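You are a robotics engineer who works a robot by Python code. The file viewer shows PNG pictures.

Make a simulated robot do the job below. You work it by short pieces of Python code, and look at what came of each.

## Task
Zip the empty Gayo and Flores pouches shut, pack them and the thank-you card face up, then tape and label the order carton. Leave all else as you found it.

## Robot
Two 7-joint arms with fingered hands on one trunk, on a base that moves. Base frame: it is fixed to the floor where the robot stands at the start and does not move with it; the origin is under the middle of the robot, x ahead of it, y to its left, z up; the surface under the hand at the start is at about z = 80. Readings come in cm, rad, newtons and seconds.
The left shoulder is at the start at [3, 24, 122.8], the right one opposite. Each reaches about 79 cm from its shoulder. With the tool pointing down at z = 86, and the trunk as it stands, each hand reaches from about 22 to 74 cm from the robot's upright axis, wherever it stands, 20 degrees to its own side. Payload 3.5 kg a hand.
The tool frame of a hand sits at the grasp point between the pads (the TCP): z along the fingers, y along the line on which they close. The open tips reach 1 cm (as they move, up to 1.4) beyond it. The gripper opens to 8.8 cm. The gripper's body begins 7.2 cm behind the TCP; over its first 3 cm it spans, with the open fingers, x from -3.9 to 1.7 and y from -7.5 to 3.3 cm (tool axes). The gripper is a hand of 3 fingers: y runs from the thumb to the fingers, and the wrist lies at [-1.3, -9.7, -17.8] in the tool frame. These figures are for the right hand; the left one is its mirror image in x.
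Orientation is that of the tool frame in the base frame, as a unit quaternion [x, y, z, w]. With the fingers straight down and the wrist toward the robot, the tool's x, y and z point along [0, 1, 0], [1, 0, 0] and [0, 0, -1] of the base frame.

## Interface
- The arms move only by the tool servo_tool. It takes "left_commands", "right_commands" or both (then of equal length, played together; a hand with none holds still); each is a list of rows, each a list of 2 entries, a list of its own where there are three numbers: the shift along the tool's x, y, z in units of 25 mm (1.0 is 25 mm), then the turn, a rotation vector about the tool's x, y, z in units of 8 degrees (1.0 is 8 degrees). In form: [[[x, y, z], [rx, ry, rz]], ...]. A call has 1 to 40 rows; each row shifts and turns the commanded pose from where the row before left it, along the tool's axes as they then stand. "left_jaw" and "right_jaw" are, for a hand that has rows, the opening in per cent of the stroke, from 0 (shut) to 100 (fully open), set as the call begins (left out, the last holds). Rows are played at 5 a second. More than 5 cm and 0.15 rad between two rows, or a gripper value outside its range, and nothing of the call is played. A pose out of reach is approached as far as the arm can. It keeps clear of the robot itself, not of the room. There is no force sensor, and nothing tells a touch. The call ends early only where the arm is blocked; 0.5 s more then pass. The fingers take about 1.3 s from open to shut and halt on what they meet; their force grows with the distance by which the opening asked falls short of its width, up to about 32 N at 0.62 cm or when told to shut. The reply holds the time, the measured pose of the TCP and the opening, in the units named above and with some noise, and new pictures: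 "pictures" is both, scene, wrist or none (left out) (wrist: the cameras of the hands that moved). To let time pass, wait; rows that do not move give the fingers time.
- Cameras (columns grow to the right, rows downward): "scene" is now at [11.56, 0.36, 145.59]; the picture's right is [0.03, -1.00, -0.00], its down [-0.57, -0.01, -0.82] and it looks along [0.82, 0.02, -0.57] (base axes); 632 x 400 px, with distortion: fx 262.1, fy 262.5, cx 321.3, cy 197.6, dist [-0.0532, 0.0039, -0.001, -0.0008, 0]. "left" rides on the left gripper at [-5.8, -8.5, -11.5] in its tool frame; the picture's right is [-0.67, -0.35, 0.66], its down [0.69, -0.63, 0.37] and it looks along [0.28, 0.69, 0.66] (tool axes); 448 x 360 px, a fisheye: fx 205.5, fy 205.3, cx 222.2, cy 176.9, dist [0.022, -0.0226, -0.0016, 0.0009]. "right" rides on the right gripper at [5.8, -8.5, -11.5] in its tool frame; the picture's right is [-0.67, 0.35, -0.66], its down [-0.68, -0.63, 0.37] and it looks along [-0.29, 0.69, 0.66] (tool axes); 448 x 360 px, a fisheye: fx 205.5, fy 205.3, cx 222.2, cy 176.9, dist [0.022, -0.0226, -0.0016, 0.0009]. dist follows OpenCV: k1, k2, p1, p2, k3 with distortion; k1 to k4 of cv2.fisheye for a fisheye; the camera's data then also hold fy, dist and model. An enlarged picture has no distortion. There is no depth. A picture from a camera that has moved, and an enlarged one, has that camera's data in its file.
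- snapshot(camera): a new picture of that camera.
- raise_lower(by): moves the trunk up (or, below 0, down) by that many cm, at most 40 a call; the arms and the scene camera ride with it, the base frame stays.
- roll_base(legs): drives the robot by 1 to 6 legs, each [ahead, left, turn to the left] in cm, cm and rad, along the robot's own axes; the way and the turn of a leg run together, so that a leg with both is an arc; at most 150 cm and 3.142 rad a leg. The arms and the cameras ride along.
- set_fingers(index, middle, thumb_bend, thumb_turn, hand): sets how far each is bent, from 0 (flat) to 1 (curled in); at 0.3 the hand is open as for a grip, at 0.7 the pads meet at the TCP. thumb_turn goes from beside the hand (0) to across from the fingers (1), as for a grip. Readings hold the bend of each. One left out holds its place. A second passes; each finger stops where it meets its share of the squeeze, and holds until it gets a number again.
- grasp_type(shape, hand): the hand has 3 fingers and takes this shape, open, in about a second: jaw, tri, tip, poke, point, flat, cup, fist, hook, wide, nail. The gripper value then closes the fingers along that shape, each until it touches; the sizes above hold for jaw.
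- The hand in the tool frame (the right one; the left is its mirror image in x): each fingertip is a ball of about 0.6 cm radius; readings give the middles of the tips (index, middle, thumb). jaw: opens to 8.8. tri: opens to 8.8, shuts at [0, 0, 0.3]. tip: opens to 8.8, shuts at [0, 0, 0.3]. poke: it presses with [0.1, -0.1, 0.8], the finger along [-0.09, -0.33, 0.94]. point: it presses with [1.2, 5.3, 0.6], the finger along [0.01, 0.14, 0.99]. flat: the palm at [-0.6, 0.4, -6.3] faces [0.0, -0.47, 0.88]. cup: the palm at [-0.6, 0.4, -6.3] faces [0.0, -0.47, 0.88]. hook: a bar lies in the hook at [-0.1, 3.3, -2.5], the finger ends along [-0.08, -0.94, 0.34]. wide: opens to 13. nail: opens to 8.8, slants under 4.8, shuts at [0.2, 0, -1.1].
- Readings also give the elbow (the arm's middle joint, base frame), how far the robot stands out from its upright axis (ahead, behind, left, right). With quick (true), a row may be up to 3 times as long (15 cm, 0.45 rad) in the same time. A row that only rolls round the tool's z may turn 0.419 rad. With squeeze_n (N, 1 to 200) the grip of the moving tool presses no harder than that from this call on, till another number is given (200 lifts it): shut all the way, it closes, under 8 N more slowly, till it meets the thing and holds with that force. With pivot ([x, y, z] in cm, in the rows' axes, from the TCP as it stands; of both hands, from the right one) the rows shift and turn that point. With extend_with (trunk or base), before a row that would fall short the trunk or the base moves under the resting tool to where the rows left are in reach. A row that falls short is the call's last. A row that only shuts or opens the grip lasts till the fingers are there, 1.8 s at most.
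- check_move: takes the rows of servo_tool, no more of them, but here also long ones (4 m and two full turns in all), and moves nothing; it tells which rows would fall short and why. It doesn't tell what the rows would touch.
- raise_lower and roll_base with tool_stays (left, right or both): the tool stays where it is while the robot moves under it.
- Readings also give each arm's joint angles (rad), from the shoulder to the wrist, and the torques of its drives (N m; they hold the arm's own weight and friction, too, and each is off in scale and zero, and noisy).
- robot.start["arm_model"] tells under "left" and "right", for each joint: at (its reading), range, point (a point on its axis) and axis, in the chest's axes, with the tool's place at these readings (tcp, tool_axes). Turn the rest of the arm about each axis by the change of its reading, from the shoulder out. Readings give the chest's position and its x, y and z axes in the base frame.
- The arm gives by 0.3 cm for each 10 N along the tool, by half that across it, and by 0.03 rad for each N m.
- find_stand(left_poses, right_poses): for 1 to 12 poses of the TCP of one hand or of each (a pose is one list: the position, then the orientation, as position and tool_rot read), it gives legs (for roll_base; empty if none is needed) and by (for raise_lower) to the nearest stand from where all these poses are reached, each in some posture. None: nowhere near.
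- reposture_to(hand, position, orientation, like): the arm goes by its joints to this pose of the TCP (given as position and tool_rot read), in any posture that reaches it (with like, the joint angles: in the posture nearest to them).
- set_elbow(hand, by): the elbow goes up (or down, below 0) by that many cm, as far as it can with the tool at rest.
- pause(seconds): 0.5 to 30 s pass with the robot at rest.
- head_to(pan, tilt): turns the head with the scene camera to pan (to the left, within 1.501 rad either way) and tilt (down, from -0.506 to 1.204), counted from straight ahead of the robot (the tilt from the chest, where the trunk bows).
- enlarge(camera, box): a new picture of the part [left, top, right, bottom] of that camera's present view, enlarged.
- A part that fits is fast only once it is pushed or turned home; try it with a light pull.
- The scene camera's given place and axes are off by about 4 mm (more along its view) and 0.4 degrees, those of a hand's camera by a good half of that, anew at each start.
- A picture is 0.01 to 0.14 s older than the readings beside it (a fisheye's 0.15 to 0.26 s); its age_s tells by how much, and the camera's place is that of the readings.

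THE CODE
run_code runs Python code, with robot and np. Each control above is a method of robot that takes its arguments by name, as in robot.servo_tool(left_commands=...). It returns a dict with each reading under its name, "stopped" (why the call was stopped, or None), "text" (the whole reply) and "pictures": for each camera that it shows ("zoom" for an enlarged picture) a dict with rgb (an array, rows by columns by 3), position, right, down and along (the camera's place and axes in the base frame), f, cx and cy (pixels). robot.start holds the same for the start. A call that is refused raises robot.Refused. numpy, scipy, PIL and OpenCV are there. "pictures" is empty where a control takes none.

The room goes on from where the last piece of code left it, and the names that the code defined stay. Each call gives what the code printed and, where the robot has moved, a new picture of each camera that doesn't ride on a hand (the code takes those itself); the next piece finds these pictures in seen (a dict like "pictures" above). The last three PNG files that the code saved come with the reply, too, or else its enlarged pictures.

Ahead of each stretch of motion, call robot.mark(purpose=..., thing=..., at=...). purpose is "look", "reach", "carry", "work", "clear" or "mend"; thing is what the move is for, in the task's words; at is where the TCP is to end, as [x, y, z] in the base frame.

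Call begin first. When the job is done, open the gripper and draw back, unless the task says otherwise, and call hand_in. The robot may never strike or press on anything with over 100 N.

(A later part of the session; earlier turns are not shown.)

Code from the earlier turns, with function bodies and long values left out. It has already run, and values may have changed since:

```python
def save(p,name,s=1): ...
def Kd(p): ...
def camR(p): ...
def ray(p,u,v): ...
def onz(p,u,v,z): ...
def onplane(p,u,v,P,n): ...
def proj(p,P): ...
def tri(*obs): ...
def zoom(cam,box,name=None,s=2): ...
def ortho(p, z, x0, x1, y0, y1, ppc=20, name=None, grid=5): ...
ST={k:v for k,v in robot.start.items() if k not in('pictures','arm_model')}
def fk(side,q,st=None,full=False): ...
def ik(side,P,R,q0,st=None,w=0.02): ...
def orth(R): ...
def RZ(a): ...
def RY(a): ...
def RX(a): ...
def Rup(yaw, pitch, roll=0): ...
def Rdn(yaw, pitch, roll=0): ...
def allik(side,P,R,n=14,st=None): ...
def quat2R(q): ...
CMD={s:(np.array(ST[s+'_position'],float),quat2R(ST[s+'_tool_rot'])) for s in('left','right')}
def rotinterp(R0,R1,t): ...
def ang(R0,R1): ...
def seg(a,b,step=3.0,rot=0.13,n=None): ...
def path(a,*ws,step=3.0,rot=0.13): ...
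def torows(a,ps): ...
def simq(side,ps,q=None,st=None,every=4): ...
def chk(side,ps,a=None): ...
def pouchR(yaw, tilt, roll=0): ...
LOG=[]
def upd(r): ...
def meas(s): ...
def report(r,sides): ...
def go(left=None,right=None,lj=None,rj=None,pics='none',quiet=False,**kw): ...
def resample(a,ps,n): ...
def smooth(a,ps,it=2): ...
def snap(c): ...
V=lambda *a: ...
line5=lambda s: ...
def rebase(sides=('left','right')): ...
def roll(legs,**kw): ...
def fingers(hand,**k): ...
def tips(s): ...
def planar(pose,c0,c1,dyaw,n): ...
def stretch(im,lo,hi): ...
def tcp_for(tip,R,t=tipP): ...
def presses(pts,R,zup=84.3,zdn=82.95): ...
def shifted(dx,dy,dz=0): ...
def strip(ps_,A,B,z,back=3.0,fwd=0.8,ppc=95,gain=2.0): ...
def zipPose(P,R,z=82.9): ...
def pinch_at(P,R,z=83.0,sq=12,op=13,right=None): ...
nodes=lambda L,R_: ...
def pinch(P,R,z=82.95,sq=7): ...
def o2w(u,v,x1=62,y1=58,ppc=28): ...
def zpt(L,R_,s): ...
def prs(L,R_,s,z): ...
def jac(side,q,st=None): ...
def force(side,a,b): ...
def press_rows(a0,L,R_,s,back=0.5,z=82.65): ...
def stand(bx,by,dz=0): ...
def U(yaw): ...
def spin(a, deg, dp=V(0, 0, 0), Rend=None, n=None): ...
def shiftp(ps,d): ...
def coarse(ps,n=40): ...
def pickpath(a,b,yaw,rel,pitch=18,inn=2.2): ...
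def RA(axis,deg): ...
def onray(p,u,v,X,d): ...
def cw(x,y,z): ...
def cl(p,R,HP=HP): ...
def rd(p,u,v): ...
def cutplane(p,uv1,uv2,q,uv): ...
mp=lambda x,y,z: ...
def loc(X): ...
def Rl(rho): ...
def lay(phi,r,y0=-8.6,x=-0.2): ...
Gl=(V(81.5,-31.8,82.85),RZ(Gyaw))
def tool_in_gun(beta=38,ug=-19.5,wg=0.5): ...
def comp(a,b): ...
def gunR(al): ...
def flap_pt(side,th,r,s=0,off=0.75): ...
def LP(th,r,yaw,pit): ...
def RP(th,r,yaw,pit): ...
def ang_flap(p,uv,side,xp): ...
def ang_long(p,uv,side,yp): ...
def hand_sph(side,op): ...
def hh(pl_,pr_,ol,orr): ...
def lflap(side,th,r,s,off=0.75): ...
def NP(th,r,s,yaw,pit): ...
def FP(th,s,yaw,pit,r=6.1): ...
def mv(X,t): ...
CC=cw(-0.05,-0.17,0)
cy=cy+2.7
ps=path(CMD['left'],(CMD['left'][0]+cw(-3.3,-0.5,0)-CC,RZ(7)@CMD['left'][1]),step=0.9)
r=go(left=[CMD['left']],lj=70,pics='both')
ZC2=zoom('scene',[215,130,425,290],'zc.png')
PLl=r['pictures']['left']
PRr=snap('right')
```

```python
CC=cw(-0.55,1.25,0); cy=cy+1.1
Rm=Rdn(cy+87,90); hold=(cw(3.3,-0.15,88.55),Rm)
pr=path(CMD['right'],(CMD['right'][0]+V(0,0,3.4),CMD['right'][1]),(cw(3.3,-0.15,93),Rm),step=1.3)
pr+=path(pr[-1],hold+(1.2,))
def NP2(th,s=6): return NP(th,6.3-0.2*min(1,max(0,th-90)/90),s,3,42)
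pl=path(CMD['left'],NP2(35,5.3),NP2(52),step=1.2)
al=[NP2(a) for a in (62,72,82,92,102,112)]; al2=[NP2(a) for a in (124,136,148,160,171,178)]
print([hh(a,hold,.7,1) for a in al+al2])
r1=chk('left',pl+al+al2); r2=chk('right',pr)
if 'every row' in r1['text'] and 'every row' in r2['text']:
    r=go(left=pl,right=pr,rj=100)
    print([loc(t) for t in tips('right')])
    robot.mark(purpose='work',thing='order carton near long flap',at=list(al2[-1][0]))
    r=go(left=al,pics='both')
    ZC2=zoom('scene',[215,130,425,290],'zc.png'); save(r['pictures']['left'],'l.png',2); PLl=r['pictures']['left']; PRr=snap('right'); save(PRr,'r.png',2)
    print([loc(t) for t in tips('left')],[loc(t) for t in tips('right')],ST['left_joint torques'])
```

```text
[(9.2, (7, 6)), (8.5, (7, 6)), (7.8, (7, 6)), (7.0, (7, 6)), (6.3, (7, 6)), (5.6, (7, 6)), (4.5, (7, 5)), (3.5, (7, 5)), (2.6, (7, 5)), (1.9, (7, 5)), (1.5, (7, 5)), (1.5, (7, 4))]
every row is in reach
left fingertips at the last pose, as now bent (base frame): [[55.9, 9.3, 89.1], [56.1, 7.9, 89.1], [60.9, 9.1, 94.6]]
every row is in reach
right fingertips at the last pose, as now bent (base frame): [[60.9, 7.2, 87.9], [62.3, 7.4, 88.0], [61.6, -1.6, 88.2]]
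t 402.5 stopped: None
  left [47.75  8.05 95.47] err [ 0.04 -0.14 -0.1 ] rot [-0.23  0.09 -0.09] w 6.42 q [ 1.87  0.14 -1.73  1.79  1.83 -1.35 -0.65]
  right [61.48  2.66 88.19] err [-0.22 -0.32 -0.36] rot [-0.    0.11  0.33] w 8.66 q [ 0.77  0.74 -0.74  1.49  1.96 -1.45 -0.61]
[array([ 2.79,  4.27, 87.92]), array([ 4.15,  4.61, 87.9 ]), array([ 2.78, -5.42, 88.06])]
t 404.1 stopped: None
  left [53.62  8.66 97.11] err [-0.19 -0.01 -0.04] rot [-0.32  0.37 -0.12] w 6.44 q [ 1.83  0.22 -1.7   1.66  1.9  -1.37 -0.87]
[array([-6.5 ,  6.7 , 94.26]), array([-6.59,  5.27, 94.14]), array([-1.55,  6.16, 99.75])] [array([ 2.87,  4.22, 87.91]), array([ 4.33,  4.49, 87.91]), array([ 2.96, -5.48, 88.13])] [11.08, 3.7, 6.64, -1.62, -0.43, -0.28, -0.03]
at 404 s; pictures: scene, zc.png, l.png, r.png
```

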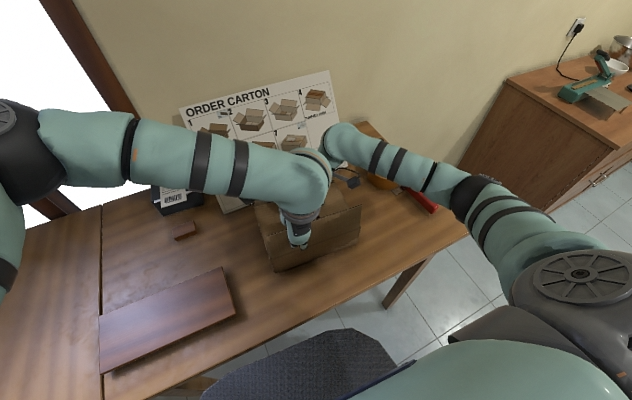

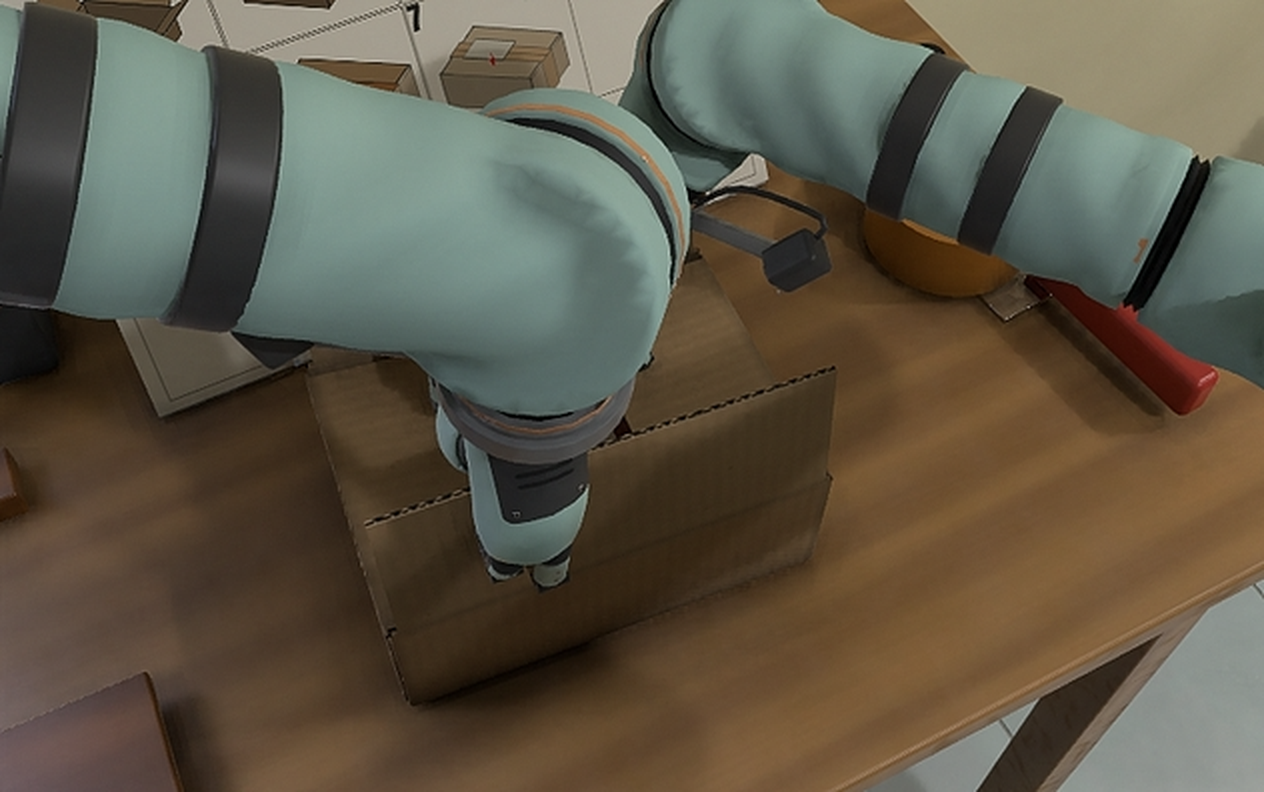

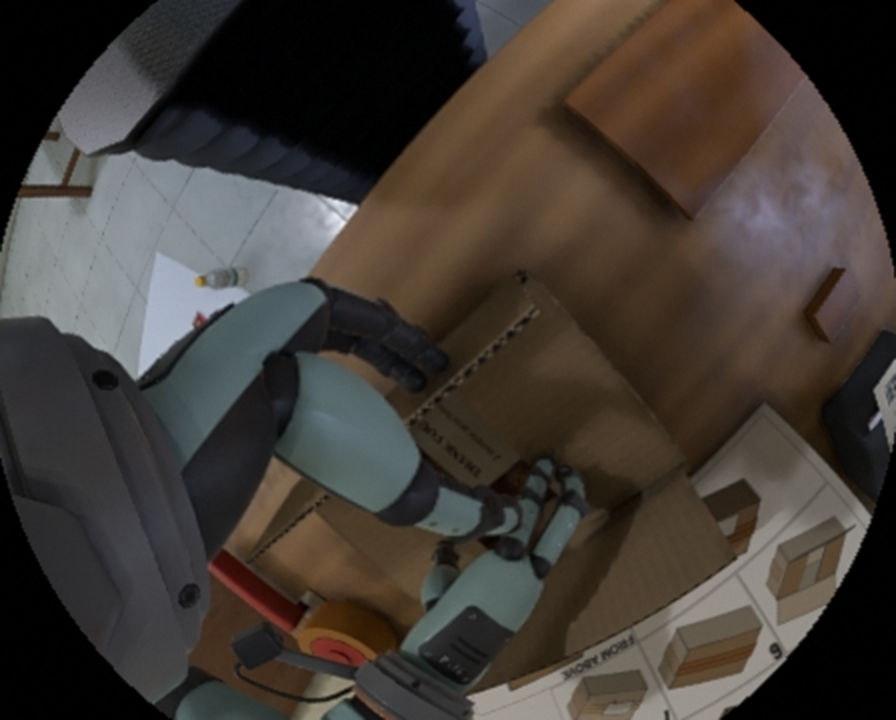

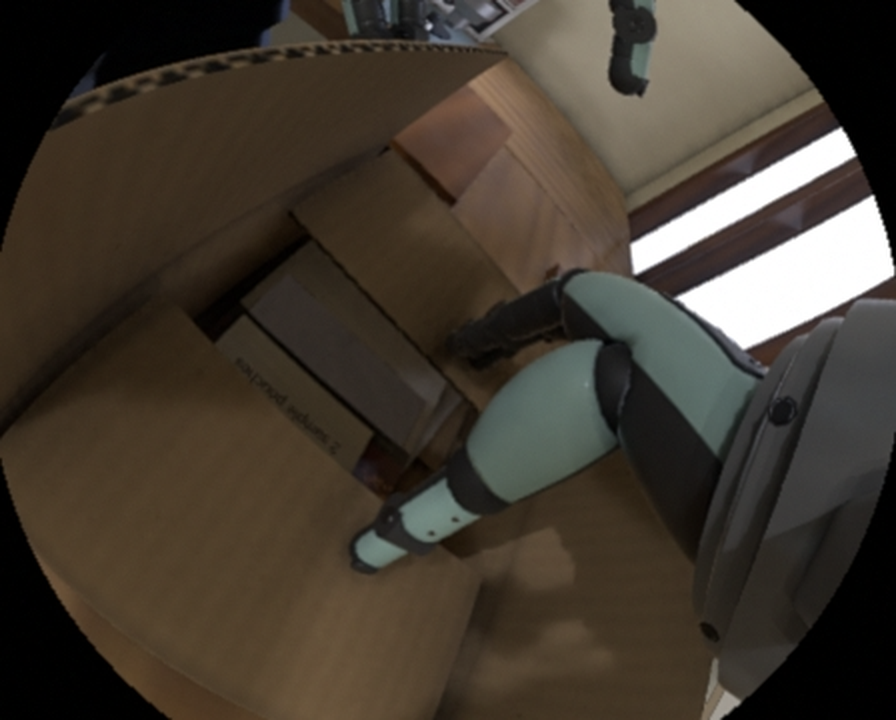

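```python
print('base NL',loc(onz(ZC2,412,704,80)),'base NR',loc(onz(ZC2,810,560,80)))
print([loc(onz(ZC2,*uv,88)) for uv in((389,631),(831,476),(699,257),(308,366))])
print('near tips',loc(tri((ZC2,835,368),(PLl,247/2,563/2))[0]),loc(tri((ZC2,366,524),(PLl,538/2,310/2))[0]))
A3={k:ST[k] for k in ST if k not in('pictures','text')}; print(force('left',LOG[-2],A3))
for yaw,pit in((25,28),(35,28),(-50,28)):
    print(yaw,pit,[hh(NP(a,7.3,-0.5,yaw,pit),CMD['right'],.7,1) for a in(100,115,130,145)])
```

```text
base NL [-6.13 11.74 80.  ] base NR [ -7.89 -10.75  80.  ]
[array([-5.82, 11.76, 88.  ]), array([ -7.48, -11.03,  88.  ]), array([  8.31, -11.88,  88.  ]), array([10.35, 10.55, 88.  ])]
near tips [ -6.85 -10.18  96.7 ] [-5.36 11.27 96.87]
[-2.1   0.27 -0.8 ]
25 28 [(6.2, (7, 6)), (4.5, (7, 6)), (2.7, (7, 6)), (0.8, (7, 6))]
35 28 [(6.1, (5, 14)), (4.5, (6, 14)), (2.9, (6, 14)), (1.3, (7, 6))]
-50 28 [(3.2, (7, 14)), (2.6, (7, 14)), (2.0, (7, 11)), (0.6, (7, 11))]
at 404 s; pictures: none, as the robot has not moved
```

```python
CC=cw(1.28,-0.03,0); cy=cy-4.3
pl=path(CMD['left'],NP(86,6.6,5,10,38),NP(85,7.2,1.5,24,31),NP(88,7.2,-0.4,30,28),step=1.6,rot=.11)
al=[NP(a,7.2,-0.4,30,28) for a in (95,102,109,116,123,130)]
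dn=[(CMD['right'][0]+V(0,0,-0.2*k),CMD['right'][1]) for k in range(1,7)]
print([hh(a,b,.7,1) for a,b in zip(al,dn)])
r1=chk('left',pl+al)
if 'every row' in r1['text']:
    r=go(left=pl+al,right=[CMD['right']]*len(pl)+dn,pics='both')
    ZC2=zoom('scene',[215,130,425,290],'zc.png'); save(r['pictures']['left'],'l.png',2); PLl=r['pictures']['left']; PRr=snap('right'); save(PRr,'r.png',2)
    print([loc(t) for t in tips('left')],[loc(t) for t in tips('right')],ST['left_joint torques'])
```

```text
[(6.1, (7, 6)), (5.5, (7, 6)), (4.9, (7, 6)), (4.2, (7, 6)), (3.6, (7, 6)), (3.0, (7, 6))]
every row is in reach
left fingertips at the last pose, as now bent (base frame): [[55.4, 3.1, 94.2], [56.1, 1.9, 94.1], [58.6, 4.4, 100.7]]
t 407.8 stopped: None
  left [56.7   3.38 97.52] err [-0.18 -0.04  0.  ] rot [-0.2   0.25  0.15] w 6.36 q [ 1.74 -0.14 -1.56  1.12  1.88 -1.83 -0.39]
  right [61.58  2.82 87.28] err [-0.12 -0.16 -0.07] rot [-0.11 -0.12  0.45] w 8.42 q [ 0.76  0.72 -0.74  1.46  1.94 -1.44 -0.63]
[array([-4.54,  0.1 , 94.07]), array([-3.77, -1.03, 94.33]), array([ -1.25,   1.54, 100.75])] [array([ 1.28,  4.69, 86.96]), array([ 2.74,  4.86, 86.98]), array([ 2.11, -5.48, 87.5 ])] [10.47, 3.66, 5.87, -1.78, -0.55, -0.37, -0.08]
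at 408 s; pictures: scene, zc.png, l.png, r.png
```

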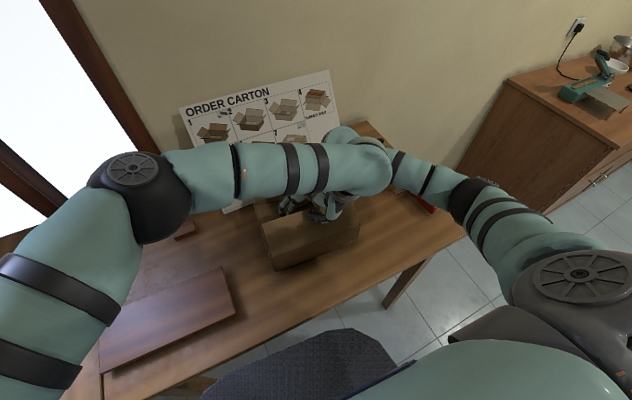

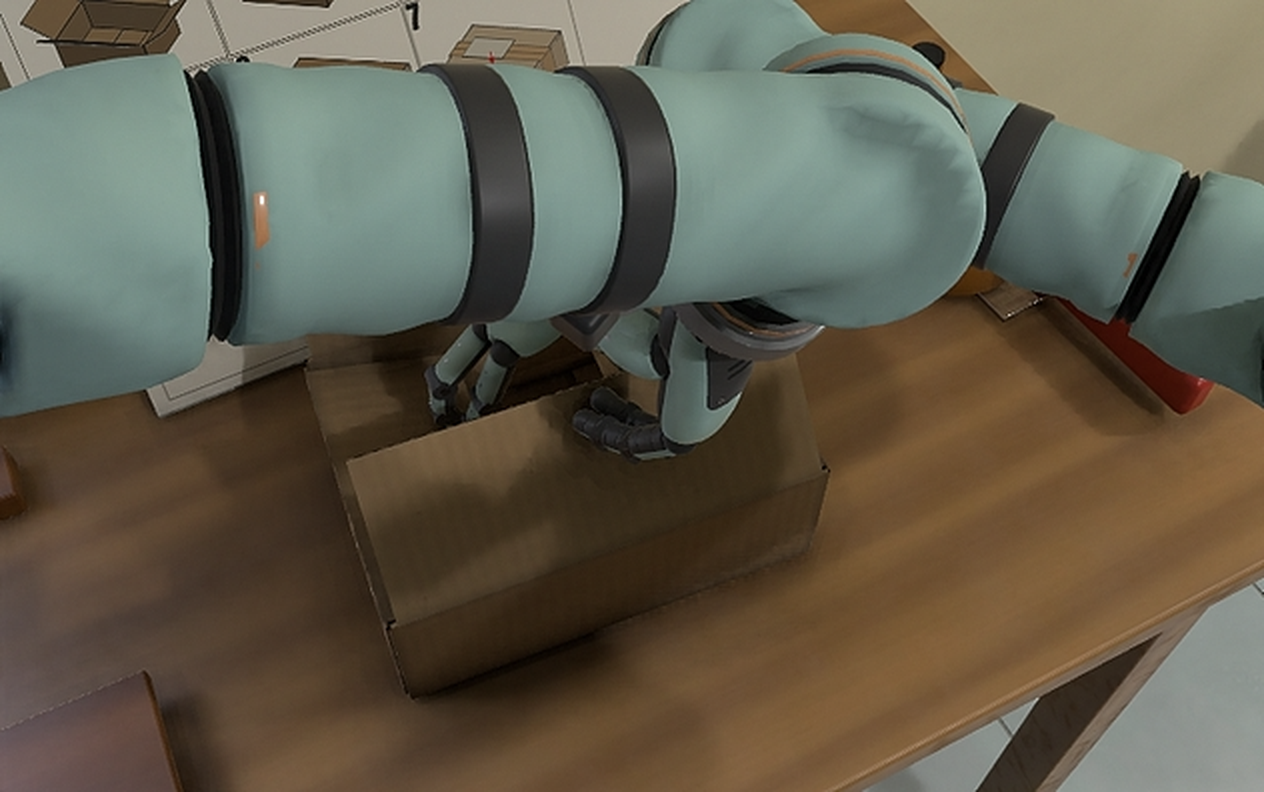

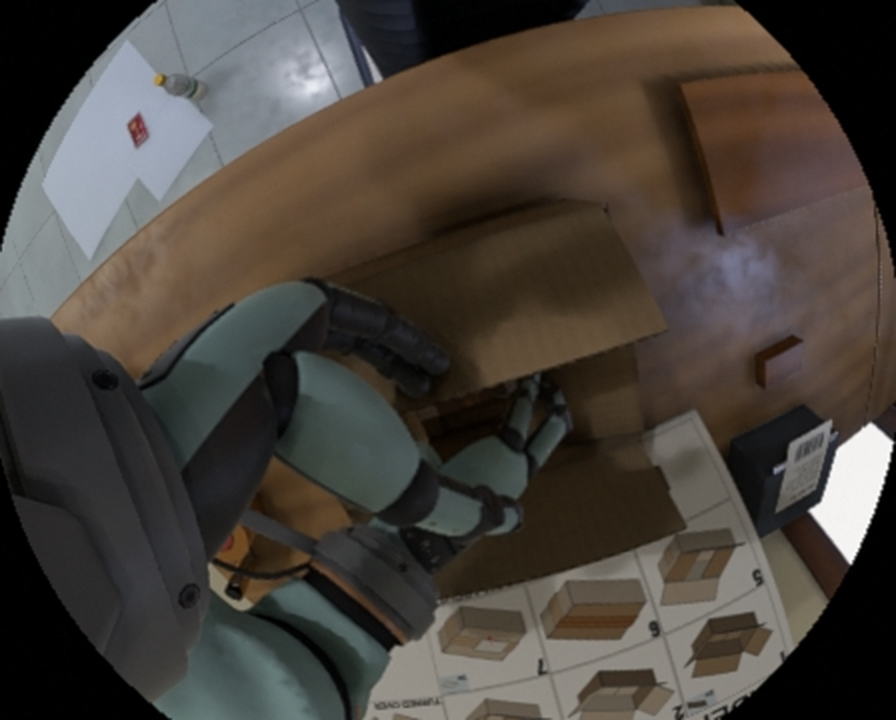

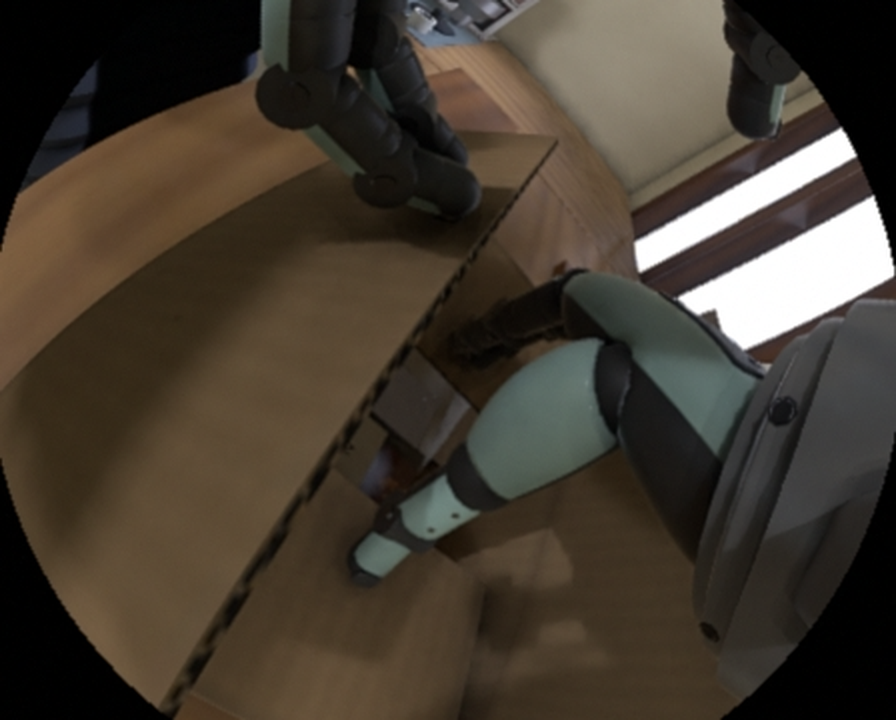

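```python
print('base NL',loc(onz(ZC2,412,697,80)),'base NR',loc(onz(ZC2,808,555,80)))
print([loc(onz(ZC2,*uv,88)) for uv in((388,625),(827,469),(305,362))])
print('near L tip',loc(tri((ZC2,347,461),(PLl,667/2,329/2))[0]))
print(ang_long(PLl,(685/2,530/2),'F',11.0), loc(onz(PLl,643/2,438/2,88)))
Lf=zoom('left',[230,190,380,320],'lf.png')
```

```text
base NL [-7.98 11.06 80.  ] base NR [ -8.08 -11.4   80.  ]
[array([-7.72, 11.17, 88.  ]), array([ -7.54, -11.61,  88.  ]), array([ 8.48, 11.3 , 88.  ])]
near L tip [-2.51 10.75 93.85]
(array([10.59, 11.  , 95.14]), np.float64(70.6), np.float64(7.78)) [ 8.09 11.   88.  ]
at 408 s; pictures: lf.png
```

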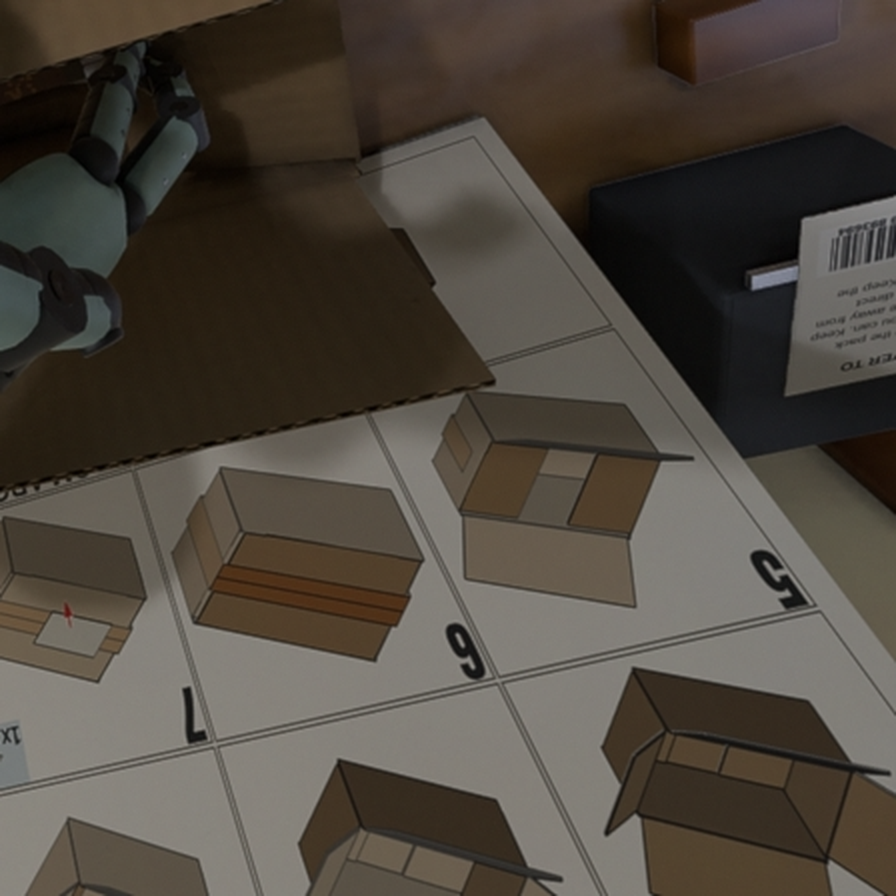

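```python
CC=cw(0.3,-0.05,0)
Rm=Rdn(cy+87,90)
def FP2(th,r=6.7):
    if th<90: X=lflap('F',th,8.1,-0.15,0)+cw(1.2,0,-1.4)-CC
    else: X=lflap('F',th,r,-0.15,0.75+0.45*max(0,(120-th)/30))
    return (X+U(cy)*0.25+V(0,0,0.25),Rm)
pr=path(CMD['right'],(cw(2.6,-0.15,90),Rm),(cw(5,-0.15,94.5),Rm),(cw(7,-0.15,99.3),Rm),(cw(12.6,-0.15,99.3),Rm),(FP2(62)[0]+V(0,0,2.5),Rm),step=2.0)
pr=smooth(CMD['right'],pr,1)+[FP2(62)]
ar=[FP2(a) for a in(70,78,86,94,102,110,118,125,131)]
print([hh(CMD['left'],b,.7,1)[0] for b in pr+ar]); print([loc(p_) for p_,_ in pr])
r2=chk('right',pr+ar)
if 'every row' in r2['text'] and min(hh(CMD['left'],b,.7,1)[0] for b in pr+ar)>1.2:
    robot.mark(purpose='work',thing='order carton far long flap',at=list(ar[-1][0]))
    r=go(right=pr+ar,pics='both')
    ZC2=zoom('scene',[215,130,425,290],'zc.png'); PRr=r['pictures']['right']; PLl=snap('left'); save(PLl,'l.png',2); save(PRr,'r.png',2)
    print([loc(t) for t in tips('left')],[loc(t) for t in tips('right')],ST['left_joint torques'])
```

```text
[2.3, 2.1, 2.3, 2.5, 2.9, 3.4, 4.3, 5.4, 6.9, 8.7, 10.0, 10.5, 10.7, 10.7, 9.7, 8.6, 7.5, 6.5, 5.5, 4.5, 3.6, 2.9, 2.5]
[array([ 2.16, -0.03, 88.68]), array([ 2.69, -0.12, 90.04]), array([ 3.4 , -0.15, 91.5 ]), array([ 4.2 , -0.15, 93.  ]), array([ 4.97, -0.15, 94.52]), array([ 5.67, -0.15, 96.1 ]), array([ 6.33, -0.15, 97.7 ]), array([ 7.3 , -0.15, 98.9 ]), array([ 8.87, -0.15, 99.3 ]), array([10.73, -0.15, 99.3 ]), array([12.21, -0.15, 98.96]), array([12.93, -0.15, 97.95]), array([13.25, -0.15, 96.6 ]), array([13.25, -0.15, 94.1 ])]
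every row is in reach
right fingertips at the last pose, as now bent (base frame): [[64.0, 7.3, 93.3], [65.5, 7.5, 93.3], [64.0, -3.0, 93.9]]
t 413.1 stopped: None
  right [64.33  2.46 93.54] err [-0.07 -0.3  -0.36] rot [ 0.11 -0.23  0.62] w 8.18 q [ 0.87  0.78 -0.72  1.48  2.02 -1.49 -0.48]
[array([-4.81,  0.16, 94.06]), array([-4.05, -0.93, 93.97]), array([ -1.53,   1.6 , 100.74])] [array([ 4.09,  4.78, 93.36]), array([ 5.52,  4.58, 93.14]), array([ 4.34, -5.44, 93.45])] [10.1, 3.6, 5.69, -1.97, -0.49, -0.38, -0.08]
at 414 s; pictures: scene, zc.png, l.png, r.png
```

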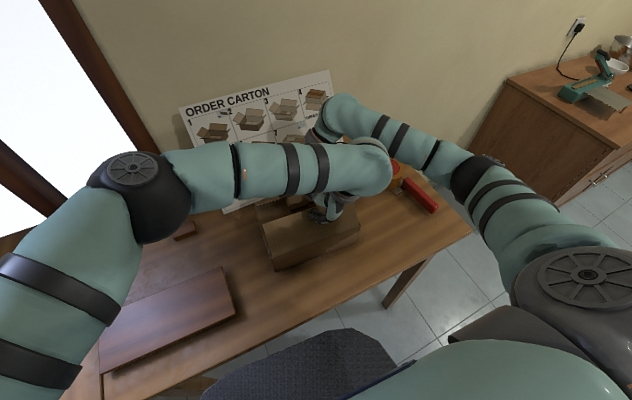

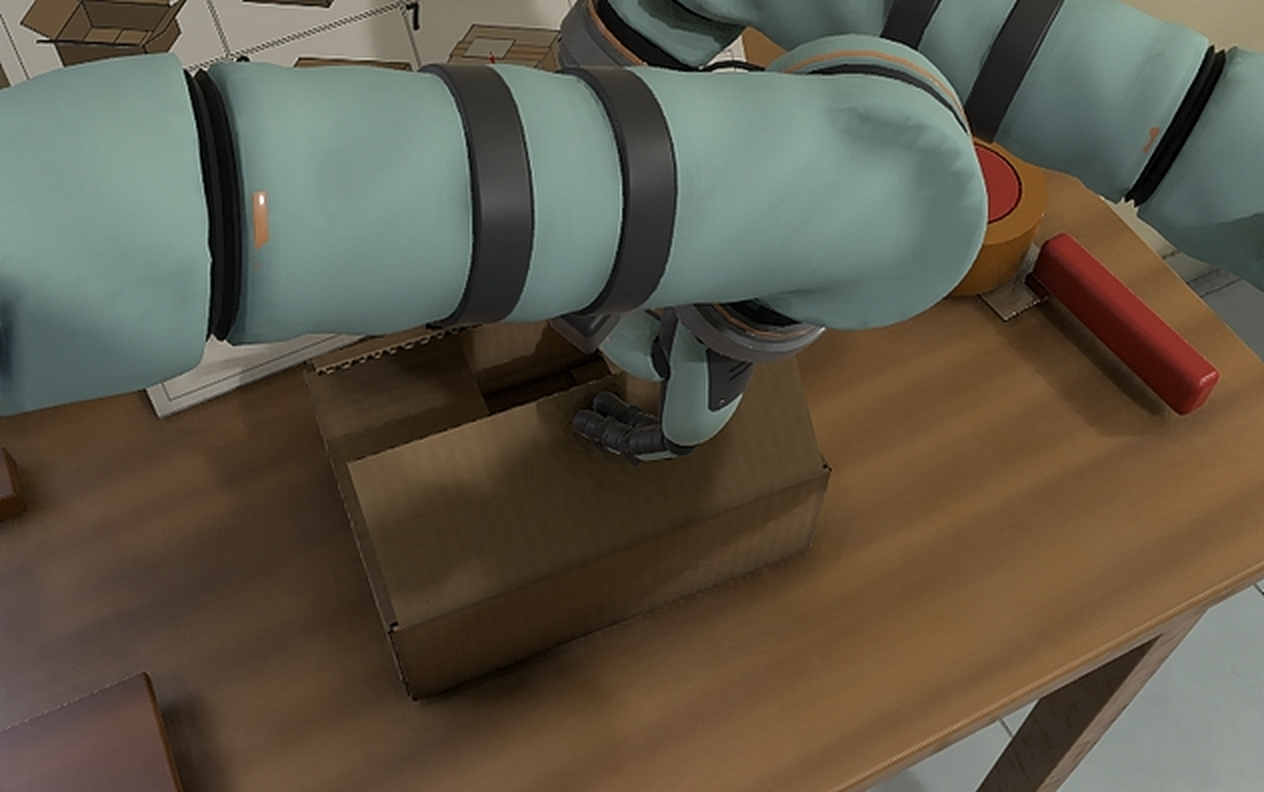

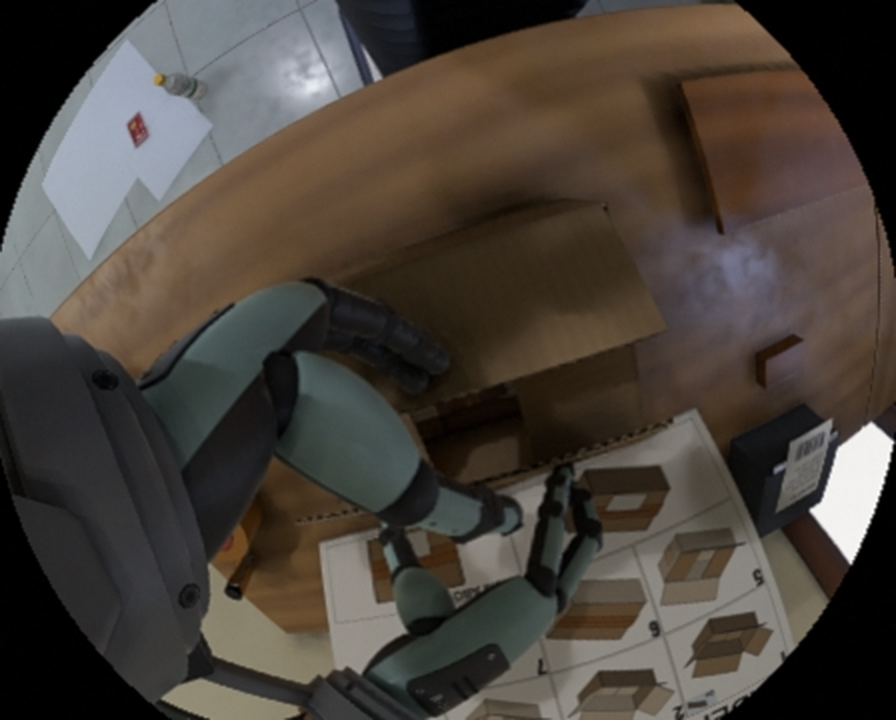

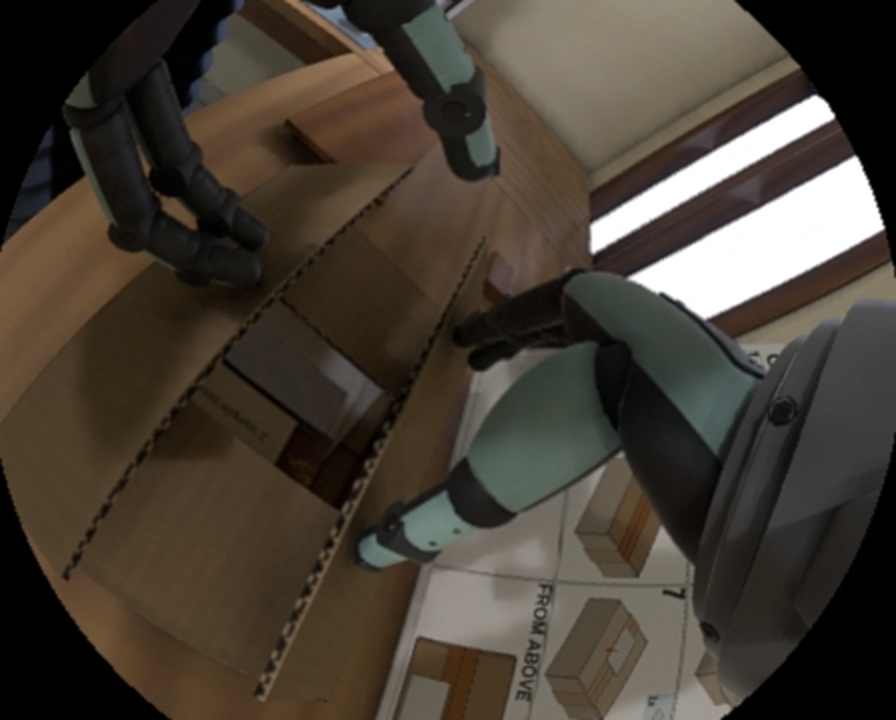

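```python
A0={k:ST[k] for k in ST if k not in('pictures','text')}
K=[(138,6.9,6.4),(147,6.5,6.1),(156,6.1,5.8),(165,5.7,5.5),(173,5.4,5.3),(179,5.3,5.2)]
al=[NP(a,rl,-0.4,30,28-4*i/5) for i,(a,rl,rr) in enumerate(K)]; ar=[FP2(a,rr) for a,rl,rr in K]
ar=[(p_+V(0,0,0.25),R_) for p_,R_ in ar]
print([hh(a,b,.7,1) for a,b in zip(al,ar)])
r1=chk('left',al); r2=chk('right',ar)
if 'every row' in r1['text'] and 'every row' in r2['text'] and min(hh(a,b,.7,1)[0] for a,b in zip(al,ar))>0.5:
    robot.mark(purpose='work',thing='order carton long flaps',at=list(ar[-1][0]))
    r=go(left=al,right=ar,pics='both')
    ZC2=zoom('scene',[215,130,425,290],'zc.png'); PRr=r['pictures']['right']; PLl=r['pictures']['left']; save(PLl,'l.png',2); save(PRr,'r.png',2)
    print([loc(t) for t in tips('left')],[loc(t) for t in tips('right')],ST['left_joint torques'],force('left',A0,ST),force('right',A0,ST))
```

```text
[(1.3, (11, 14)), (0.6, (11, 14)), (0.2, (11, 14)), (0.2, (11, 14)), (0.2, (11, 14)), (0.3, (11, 14))]
every row is in reach
left fingertips at the last pose, as now bent (base frame): [[56.9, 3.0, 89.0], [57.6, 1.8, 88.9], [59.7, 4.1, 95.8]]
every row is in reach
right fingertips at the last pose, as now bent (base frame): [[62.6, 7.6, 89.0], [64.0, 7.5, 88.8], [62.7, -2.3, 89.2]]
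at 415 s; pictures: scene
```

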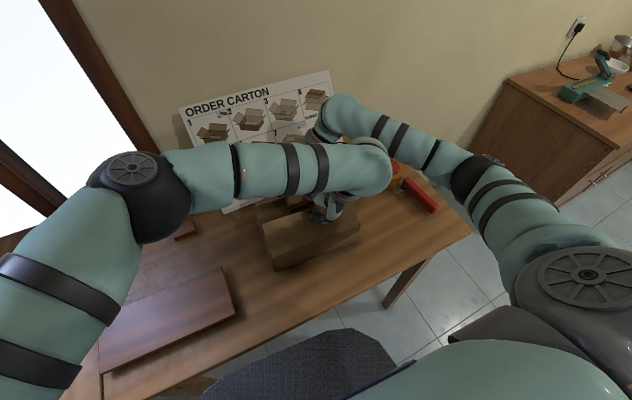

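```python
yaws=[23,16,10,6,5,5]
al=[NP(a,rl,-0.4,yaws[i],27-4*i/5) for i,(a,rl,rr) in enumerate(K)]
print([hh(a,b,.7,1) for a,b in zip(al,ar)])
r1=chk('left',al)
if 'every row' in r1['text'] and min(hh(a,b,.7,1)[0] for a,b in zip(al,ar))>1.0:
    robot.mark(purpose='work',thing='order carton long flaps',at=list(ar[-1][0]))
    r=go(left=al,right=ar,pics='both')
    ZC2=zoom('scene',[215,130,425,290],'zc.png'); PRr=r['pictures']['right']; PLl=r['pictures']['left']; save(PLl,'l.png',2); save(PRr,'r.png',2)
    print([loc(t) for t in tips('left')],[loc(t) for t in tips('right')],ST['left_joint torques'],force('left',A0,ST),force('right',A0,ST))
```

```text
[(2.1, (11, 14)), (1.3, (7, 6)), (0.8, (7, 6)), (0.6, (7, 6)), (0.7, (7, 6)), (0.7, (7, 6))]
every row is in reach
left fingertips at the last pose, as now bent (base frame): [[57.2, 3.1, 89.0], [57.4, 1.7, 88.9], [60.1, 2.9, 95.9]]
at 415 s; pictures: scene
```

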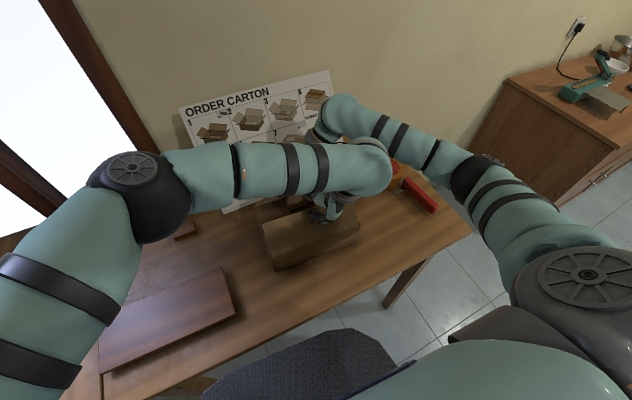

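```python
K=[(138,6.7,6.3),(147,6.1,5.8),(156,5.6,5.4),(165,5.2,5.1),(173,4.9,4.9),(179,4.8,4.8)]
al=[NP(a,rl,-0.4,yaws[i],27-4*i/5) for i,(a,rl,rr) in enumerate(K)]; ar=[FP2(a,rr) for a,rl,rr in K]; ar=[(p_+V(0,0,0.25),R_) for p_,R_ in ar]
print([hh(a,b,.7,1) for a,b in zip(al,ar)])
r1=chk('left',al)
if 'every row' in r1['text'] and min(hh(a,b,.7,1)[0] for a,b in zip(al,ar))>1.0:
    robot.mark(purpose='work',thing='order carton long flaps',at=list(ar[-1][0]))
    r=go(left=al,right=ar,pics='both')
    ZC2=zoom('scene',[215,130,425,290],'zc.png'); PRr=r['pictures']['right']; PLl=r['pictures']['left']; save(PLl,'l.png',2); save(PRr,'r.png',2)
    print([loc(t) for t in tips('left')],[loc(t) for t in tips('right')],ST['left_joint torques'],force('left',A0,ST),force('right',A0,ST))
```

```text
[(2.3, (11, 14)), (1.8, (7, 6)), (1.5, (7, 6)), (1.4, (7, 6)), (1.5, (7, 6)), (1.5, (7, 6))]
every row is in reach
left fingertips at the last pose, as now bent (base frame): [[56.7, 3.1, 88.9], [56.9, 1.7, 88.9], [59.6, 2.9, 95.9]]
t 416.7 stopped: None
  left [57.82  2.66 92.84] err [-0.06 -0.12  0.37] rot [-0.45 -0.15  0.24] w 6.37 q [ 1.55 -0.07 -1.6   1.31  1.45 -1.68 -0.7 ]
  right [63.14  2.52 89.49] err [-0.3  -0.23  0.06] rot [ 0.8  -0.13  0.74] w 8.01 q [ 0.79  0.74 -0.73  1.45  1.95 -1.43 -0.57]
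[array([-3.21,  0.1 , 89.23]), array([-3.02, -1.23, 89.62]), array([-0.45,  0.04, 96.25])] [array([ 2.84,  4.56, 89.35]), array([ 4.15,  4.64, 89.3 ]), array([ 2.62, -5.26, 89.27])] [7.25, 1.0, 4.39, 1.12, 0.58, 0.5, -0.04] [ 8.94 -3.65  1.93] [-6.61 -1.26  6.83]
at 417 s; pictures: scene, zc.png, l.png, r.png
```

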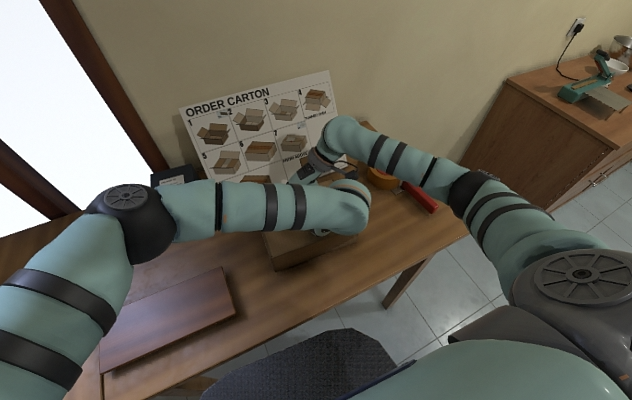

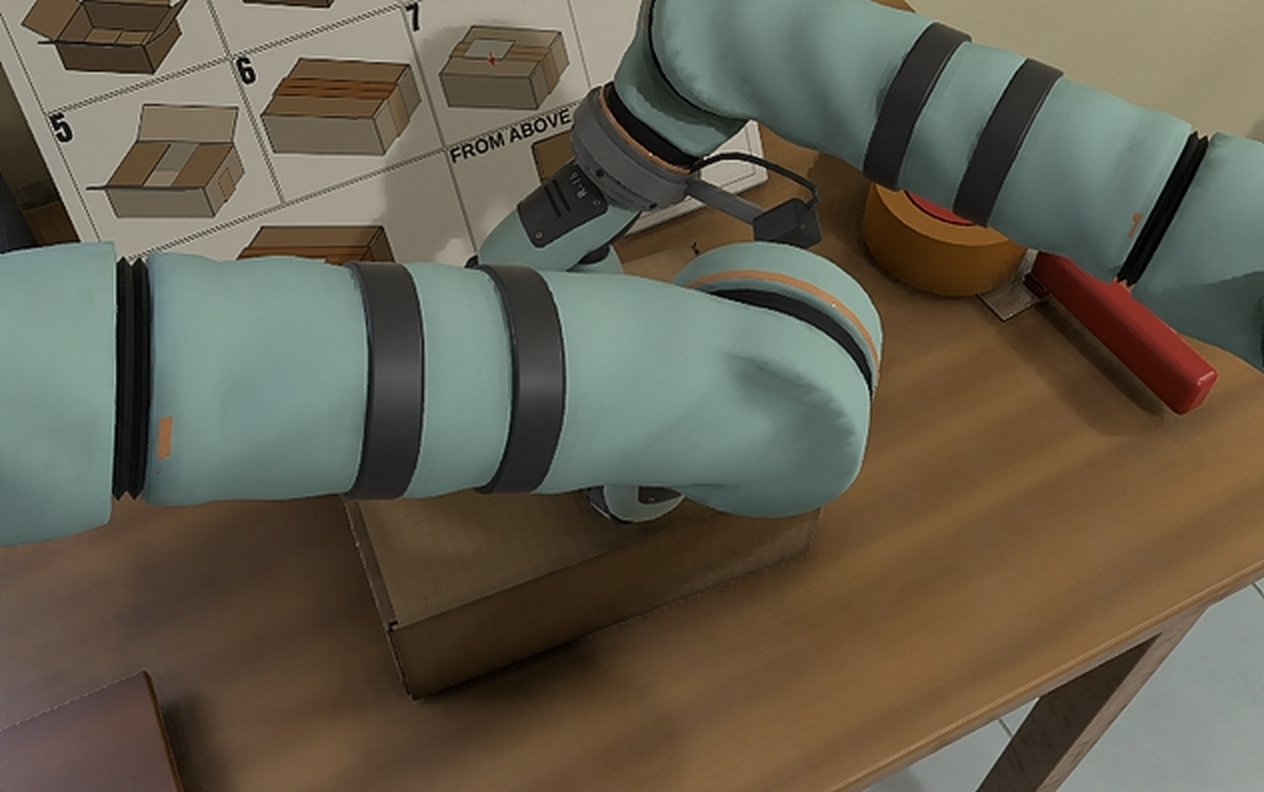

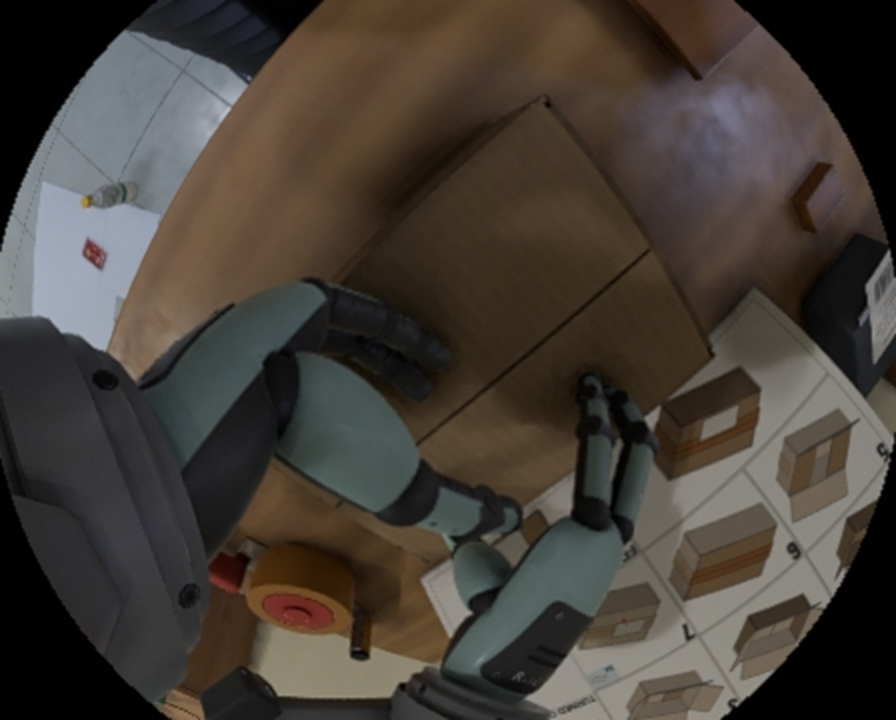

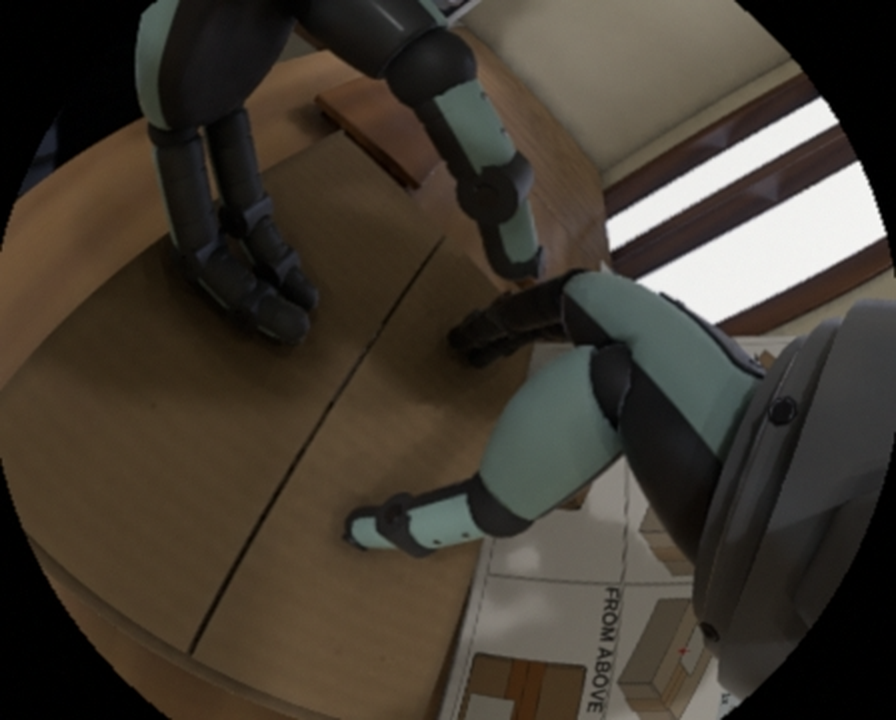

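```python
print('seam L',loc(tri((PLl,648/2,250/2),(PRr,443/2,237/2))[0]),[loc(onz(PLl,u/2,v/2,88.6)) for u,v in((648,250),(420,443),(547,97),(712,355))],[loc(onz(PRr,u/2,v/2,88.6)) for u,v in((190,652),(443,237))])
print([loc(onz(ZC2,*uv,88.2)) for uv in((390,626),(695,247))],loc(onz(ZC2,412,698,80)),loc(onz(ZC2,808,552,80)))
TG=tool_in_gun(41,-19.3,0.85); gp=comp(Gl,TG); print(gp[0])
pre=(gp[0]-gp[1][:,2]*5.5+V(0,0,1.0),gp[1])
a=CMD['right']
pr=path(a,(a[0]+V(0,0,2)+U(cy)*0.2,a[1],1.0),(a[0]+V(0,0,6)+U(cy)*1.5,a[1],2))
p2=path(pr[-1],(V(63,-8,100),Rdn(45,88)),(V(60,-20,99),Rdn(-15,85)),(V(57.5,-29,94),RZ(20)@rotinterp(Rdn(-80.5,90),gp[1],.55)),pre,step=3,rot=.135); pr+=smooth(pr[-1],p2,2)
b=CMD['left']
pl=path(b,(b[0]+V(0,0,2)-U(cy)*0.3,b[1],1.0),(b[0]+V(0,0,6.5)-U(cy)*2,b[1],2))
Rh=Rdn(cy-28,90); hover=(cw(0.3,5.8,97.5),Rh)
sp=spin(pl[-1],-170,hover[0]+V(0,0,3)-pl[-1][0],Rh,n=23); pl+=sp+path(sp[-1],hover,step=1.5)
print(len(pl),len(pr),max(ang(x[1],y[1]) for x,y in zip(pl,pl[1:])),max(ang(x[1],y[1]) for x,y in zip(pr,pr[1:])))
print([hh(pl[min(i,len(pl)-1)],pr[min(i,len(pr)-1)],1,.6)[0] for i in range(max(len(pl),len(pr)))])
r1=chk('left',pl); r2=chk('right',pr); simq('left',pl,every=6); simq('right',pr+path(pre,gp),every=5)
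```

```text
seam L [-0.46 10.36 88.81] [array([-0.55, 10.36, 88.6 ]), array([-0.32, -4.11, 88.6 ]), array([-8.59, 10.74, 88.6 ]), array([ 7.22, 10.69, 88.6 ])] [array([  0.07, -10.97,  88.6 ]), array([-0.25, 10.89, 88.6 ])]
[array([-8.2 , 11.14, 88.2 ]), array([  8.17, -11.28,  88.2 ])] [-8.33 11.12 80.  ] [ -8.21 -11.47  80.  ]
[ 61.8  -31.04  83.7 ]
31 31 0.1166669627208001 0.13104800035424274
[0.8, 0.9, 1.1, 2.0, 3.0, 4.0, 4.3, 5.1, 5.5, 5.6, 5.9, 6.3, 6.6, 7.0, 7.4, 8.0, 8.7, 9.1, 9.7, 10.7, 12.1, 13.8, 15.8, 17.8, 20.0, 22.3, 24.5, 26.0, 27.0, 27.2, 27.3]
every row is in reach
left fingertips at the last pose, as now bent (base frame): [[63.2, 6.5, 97.1], [63.6, 7.9, 97.1], [56.8, 10.5, 97.2]]
every row is in reach
right fingertips at the last pose, as now bent (base frame): [[59.1, -36.8, 88.4], [58.4, -37.0, 87.3], [57.1, -27.1, 88.2]]
0 [57.78  2.78 93.14] [ 1.55 -0.07 -1.6   1.32  1.45 -1.68 -0.71] 0.0
6 [56.07  3.03 99.04] [ 1.67 -0.   -1.53  1.47  1.6  -1.79 -0.49] 0.0
12 [57.21  4.57 99.43] [ 1.64  0.08 -1.49  1.51  1.49 -1.72  0.11] 0.0
18 [58.35  6.12 99.83] [ 1.57  0.2  -1.41  1.58  1.39 -1.66  0.69] 0.0
24 [ 59.49   7.66 100.23] [ 1.46  0.33 -1.3   1.68  1.29 -1.61  1.24] 0.0
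30 [60.26  8.69 97.5 ] [ 1.3   0.4  -1.24  1.71  1.15 -1.52  1.57] 0.0
0 [63.51  2.75 90.1 ] [ 0.82  0.73 -0.74  1.45  1.94 -1.43 -0.54] 0.0
5 [64.94  2.76 95.43] [ 0.92  0.77 -0.73  1.45  2.04 -1.51 -0.46] 0.0
10 [63.32 -6.19 99.18] [ 0.71  1.1  -0.59  1.82  1.76 -1.23  0.1 ] 0.0
15 [ 61.5 -14.   99.5] [ 0.47  1.3  -0.46  2.06  1.3  -1.18  0.88] 0.0
20 [ 59.64 -21.27  98.25] [ 0.27  1.34 -0.34  2.13  1.05 -1.41  1.63] 0.0
25 [ 57.88 -27.68  94.67] [-0.05  1.23 -0.12  2.07  0.84 -1.35  2.12] 0.0
30 [ 57.71 -31.73  88.31] [-0.19  0.79 -0.03  1.91  0.17 -1.11  2.53] 0.0
33 [ 61.8  -31.04  83.7 ] [-0.03  0.71 -0.13  1.67  0.04 -1.    2.54] 0.0
at 417 s; pictures: scene
```

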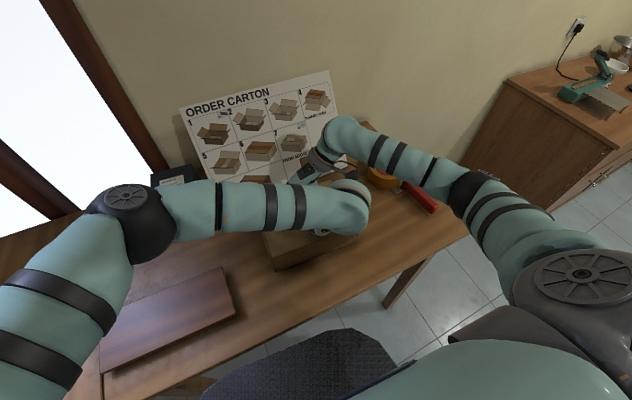

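```python
robot.mark(purpose='clear',thing='order carton long flaps',at=list(pr[4][0]))
r=go(left=pl[:5],right=pr[:5])
robot.mark(purpose='reach',thing='tape gun',at=list(gp[0]))
pl2=[pl[4]]*2+resample(pl[4],pl[5:],25)
r=go(left=pl2,right=pr[5:],lj=100,rj=58,pics='both')
ZC2=zoom('scene',[215,130,455,290],'zc.png'); PRr=r['pictures']['right']; PLl=r['pictures']['left']; save(PLl,'l.png',2); save(PRr,'r.png',2)
```

```text
t 418.4 stopped: None
  left [56.49  2.85 97.52] err [0.04 0.08 0.05] rot [-0.37  0.08  0.1 ] w 6.66 q [ 1.65 -0.03 -1.55  1.44  1.58 -1.78 -0.61]
  right [64.5   2.46 93.96] err [-0.01 -0.3  -0.14] rot [ 0.23 -0.01  0.62] w 7.9 q [ 0.88  0.78 -0.73  1.48  2.02 -1.49 -0.48]
t 425.1 stopped: None
  left [60.05  8.7  97.42] err [-0.21  0.01 -0.08] rot [-0.02  0.26 -0.19] w 7.93 q [ 1.32  0.4  -1.26  1.72  1.16 -1.52  1.59]
  right [ 57.79 -31.94  88.36] err [ 0.08 -0.21  0.05] rot [-0.14 -0.23  0.26] w 5.09 q [-0.19  0.83 -0.05  1.91  0.17 -1.09  2.56]
at 425 s; pictures: scene, zc.png, l.png, r.png
```

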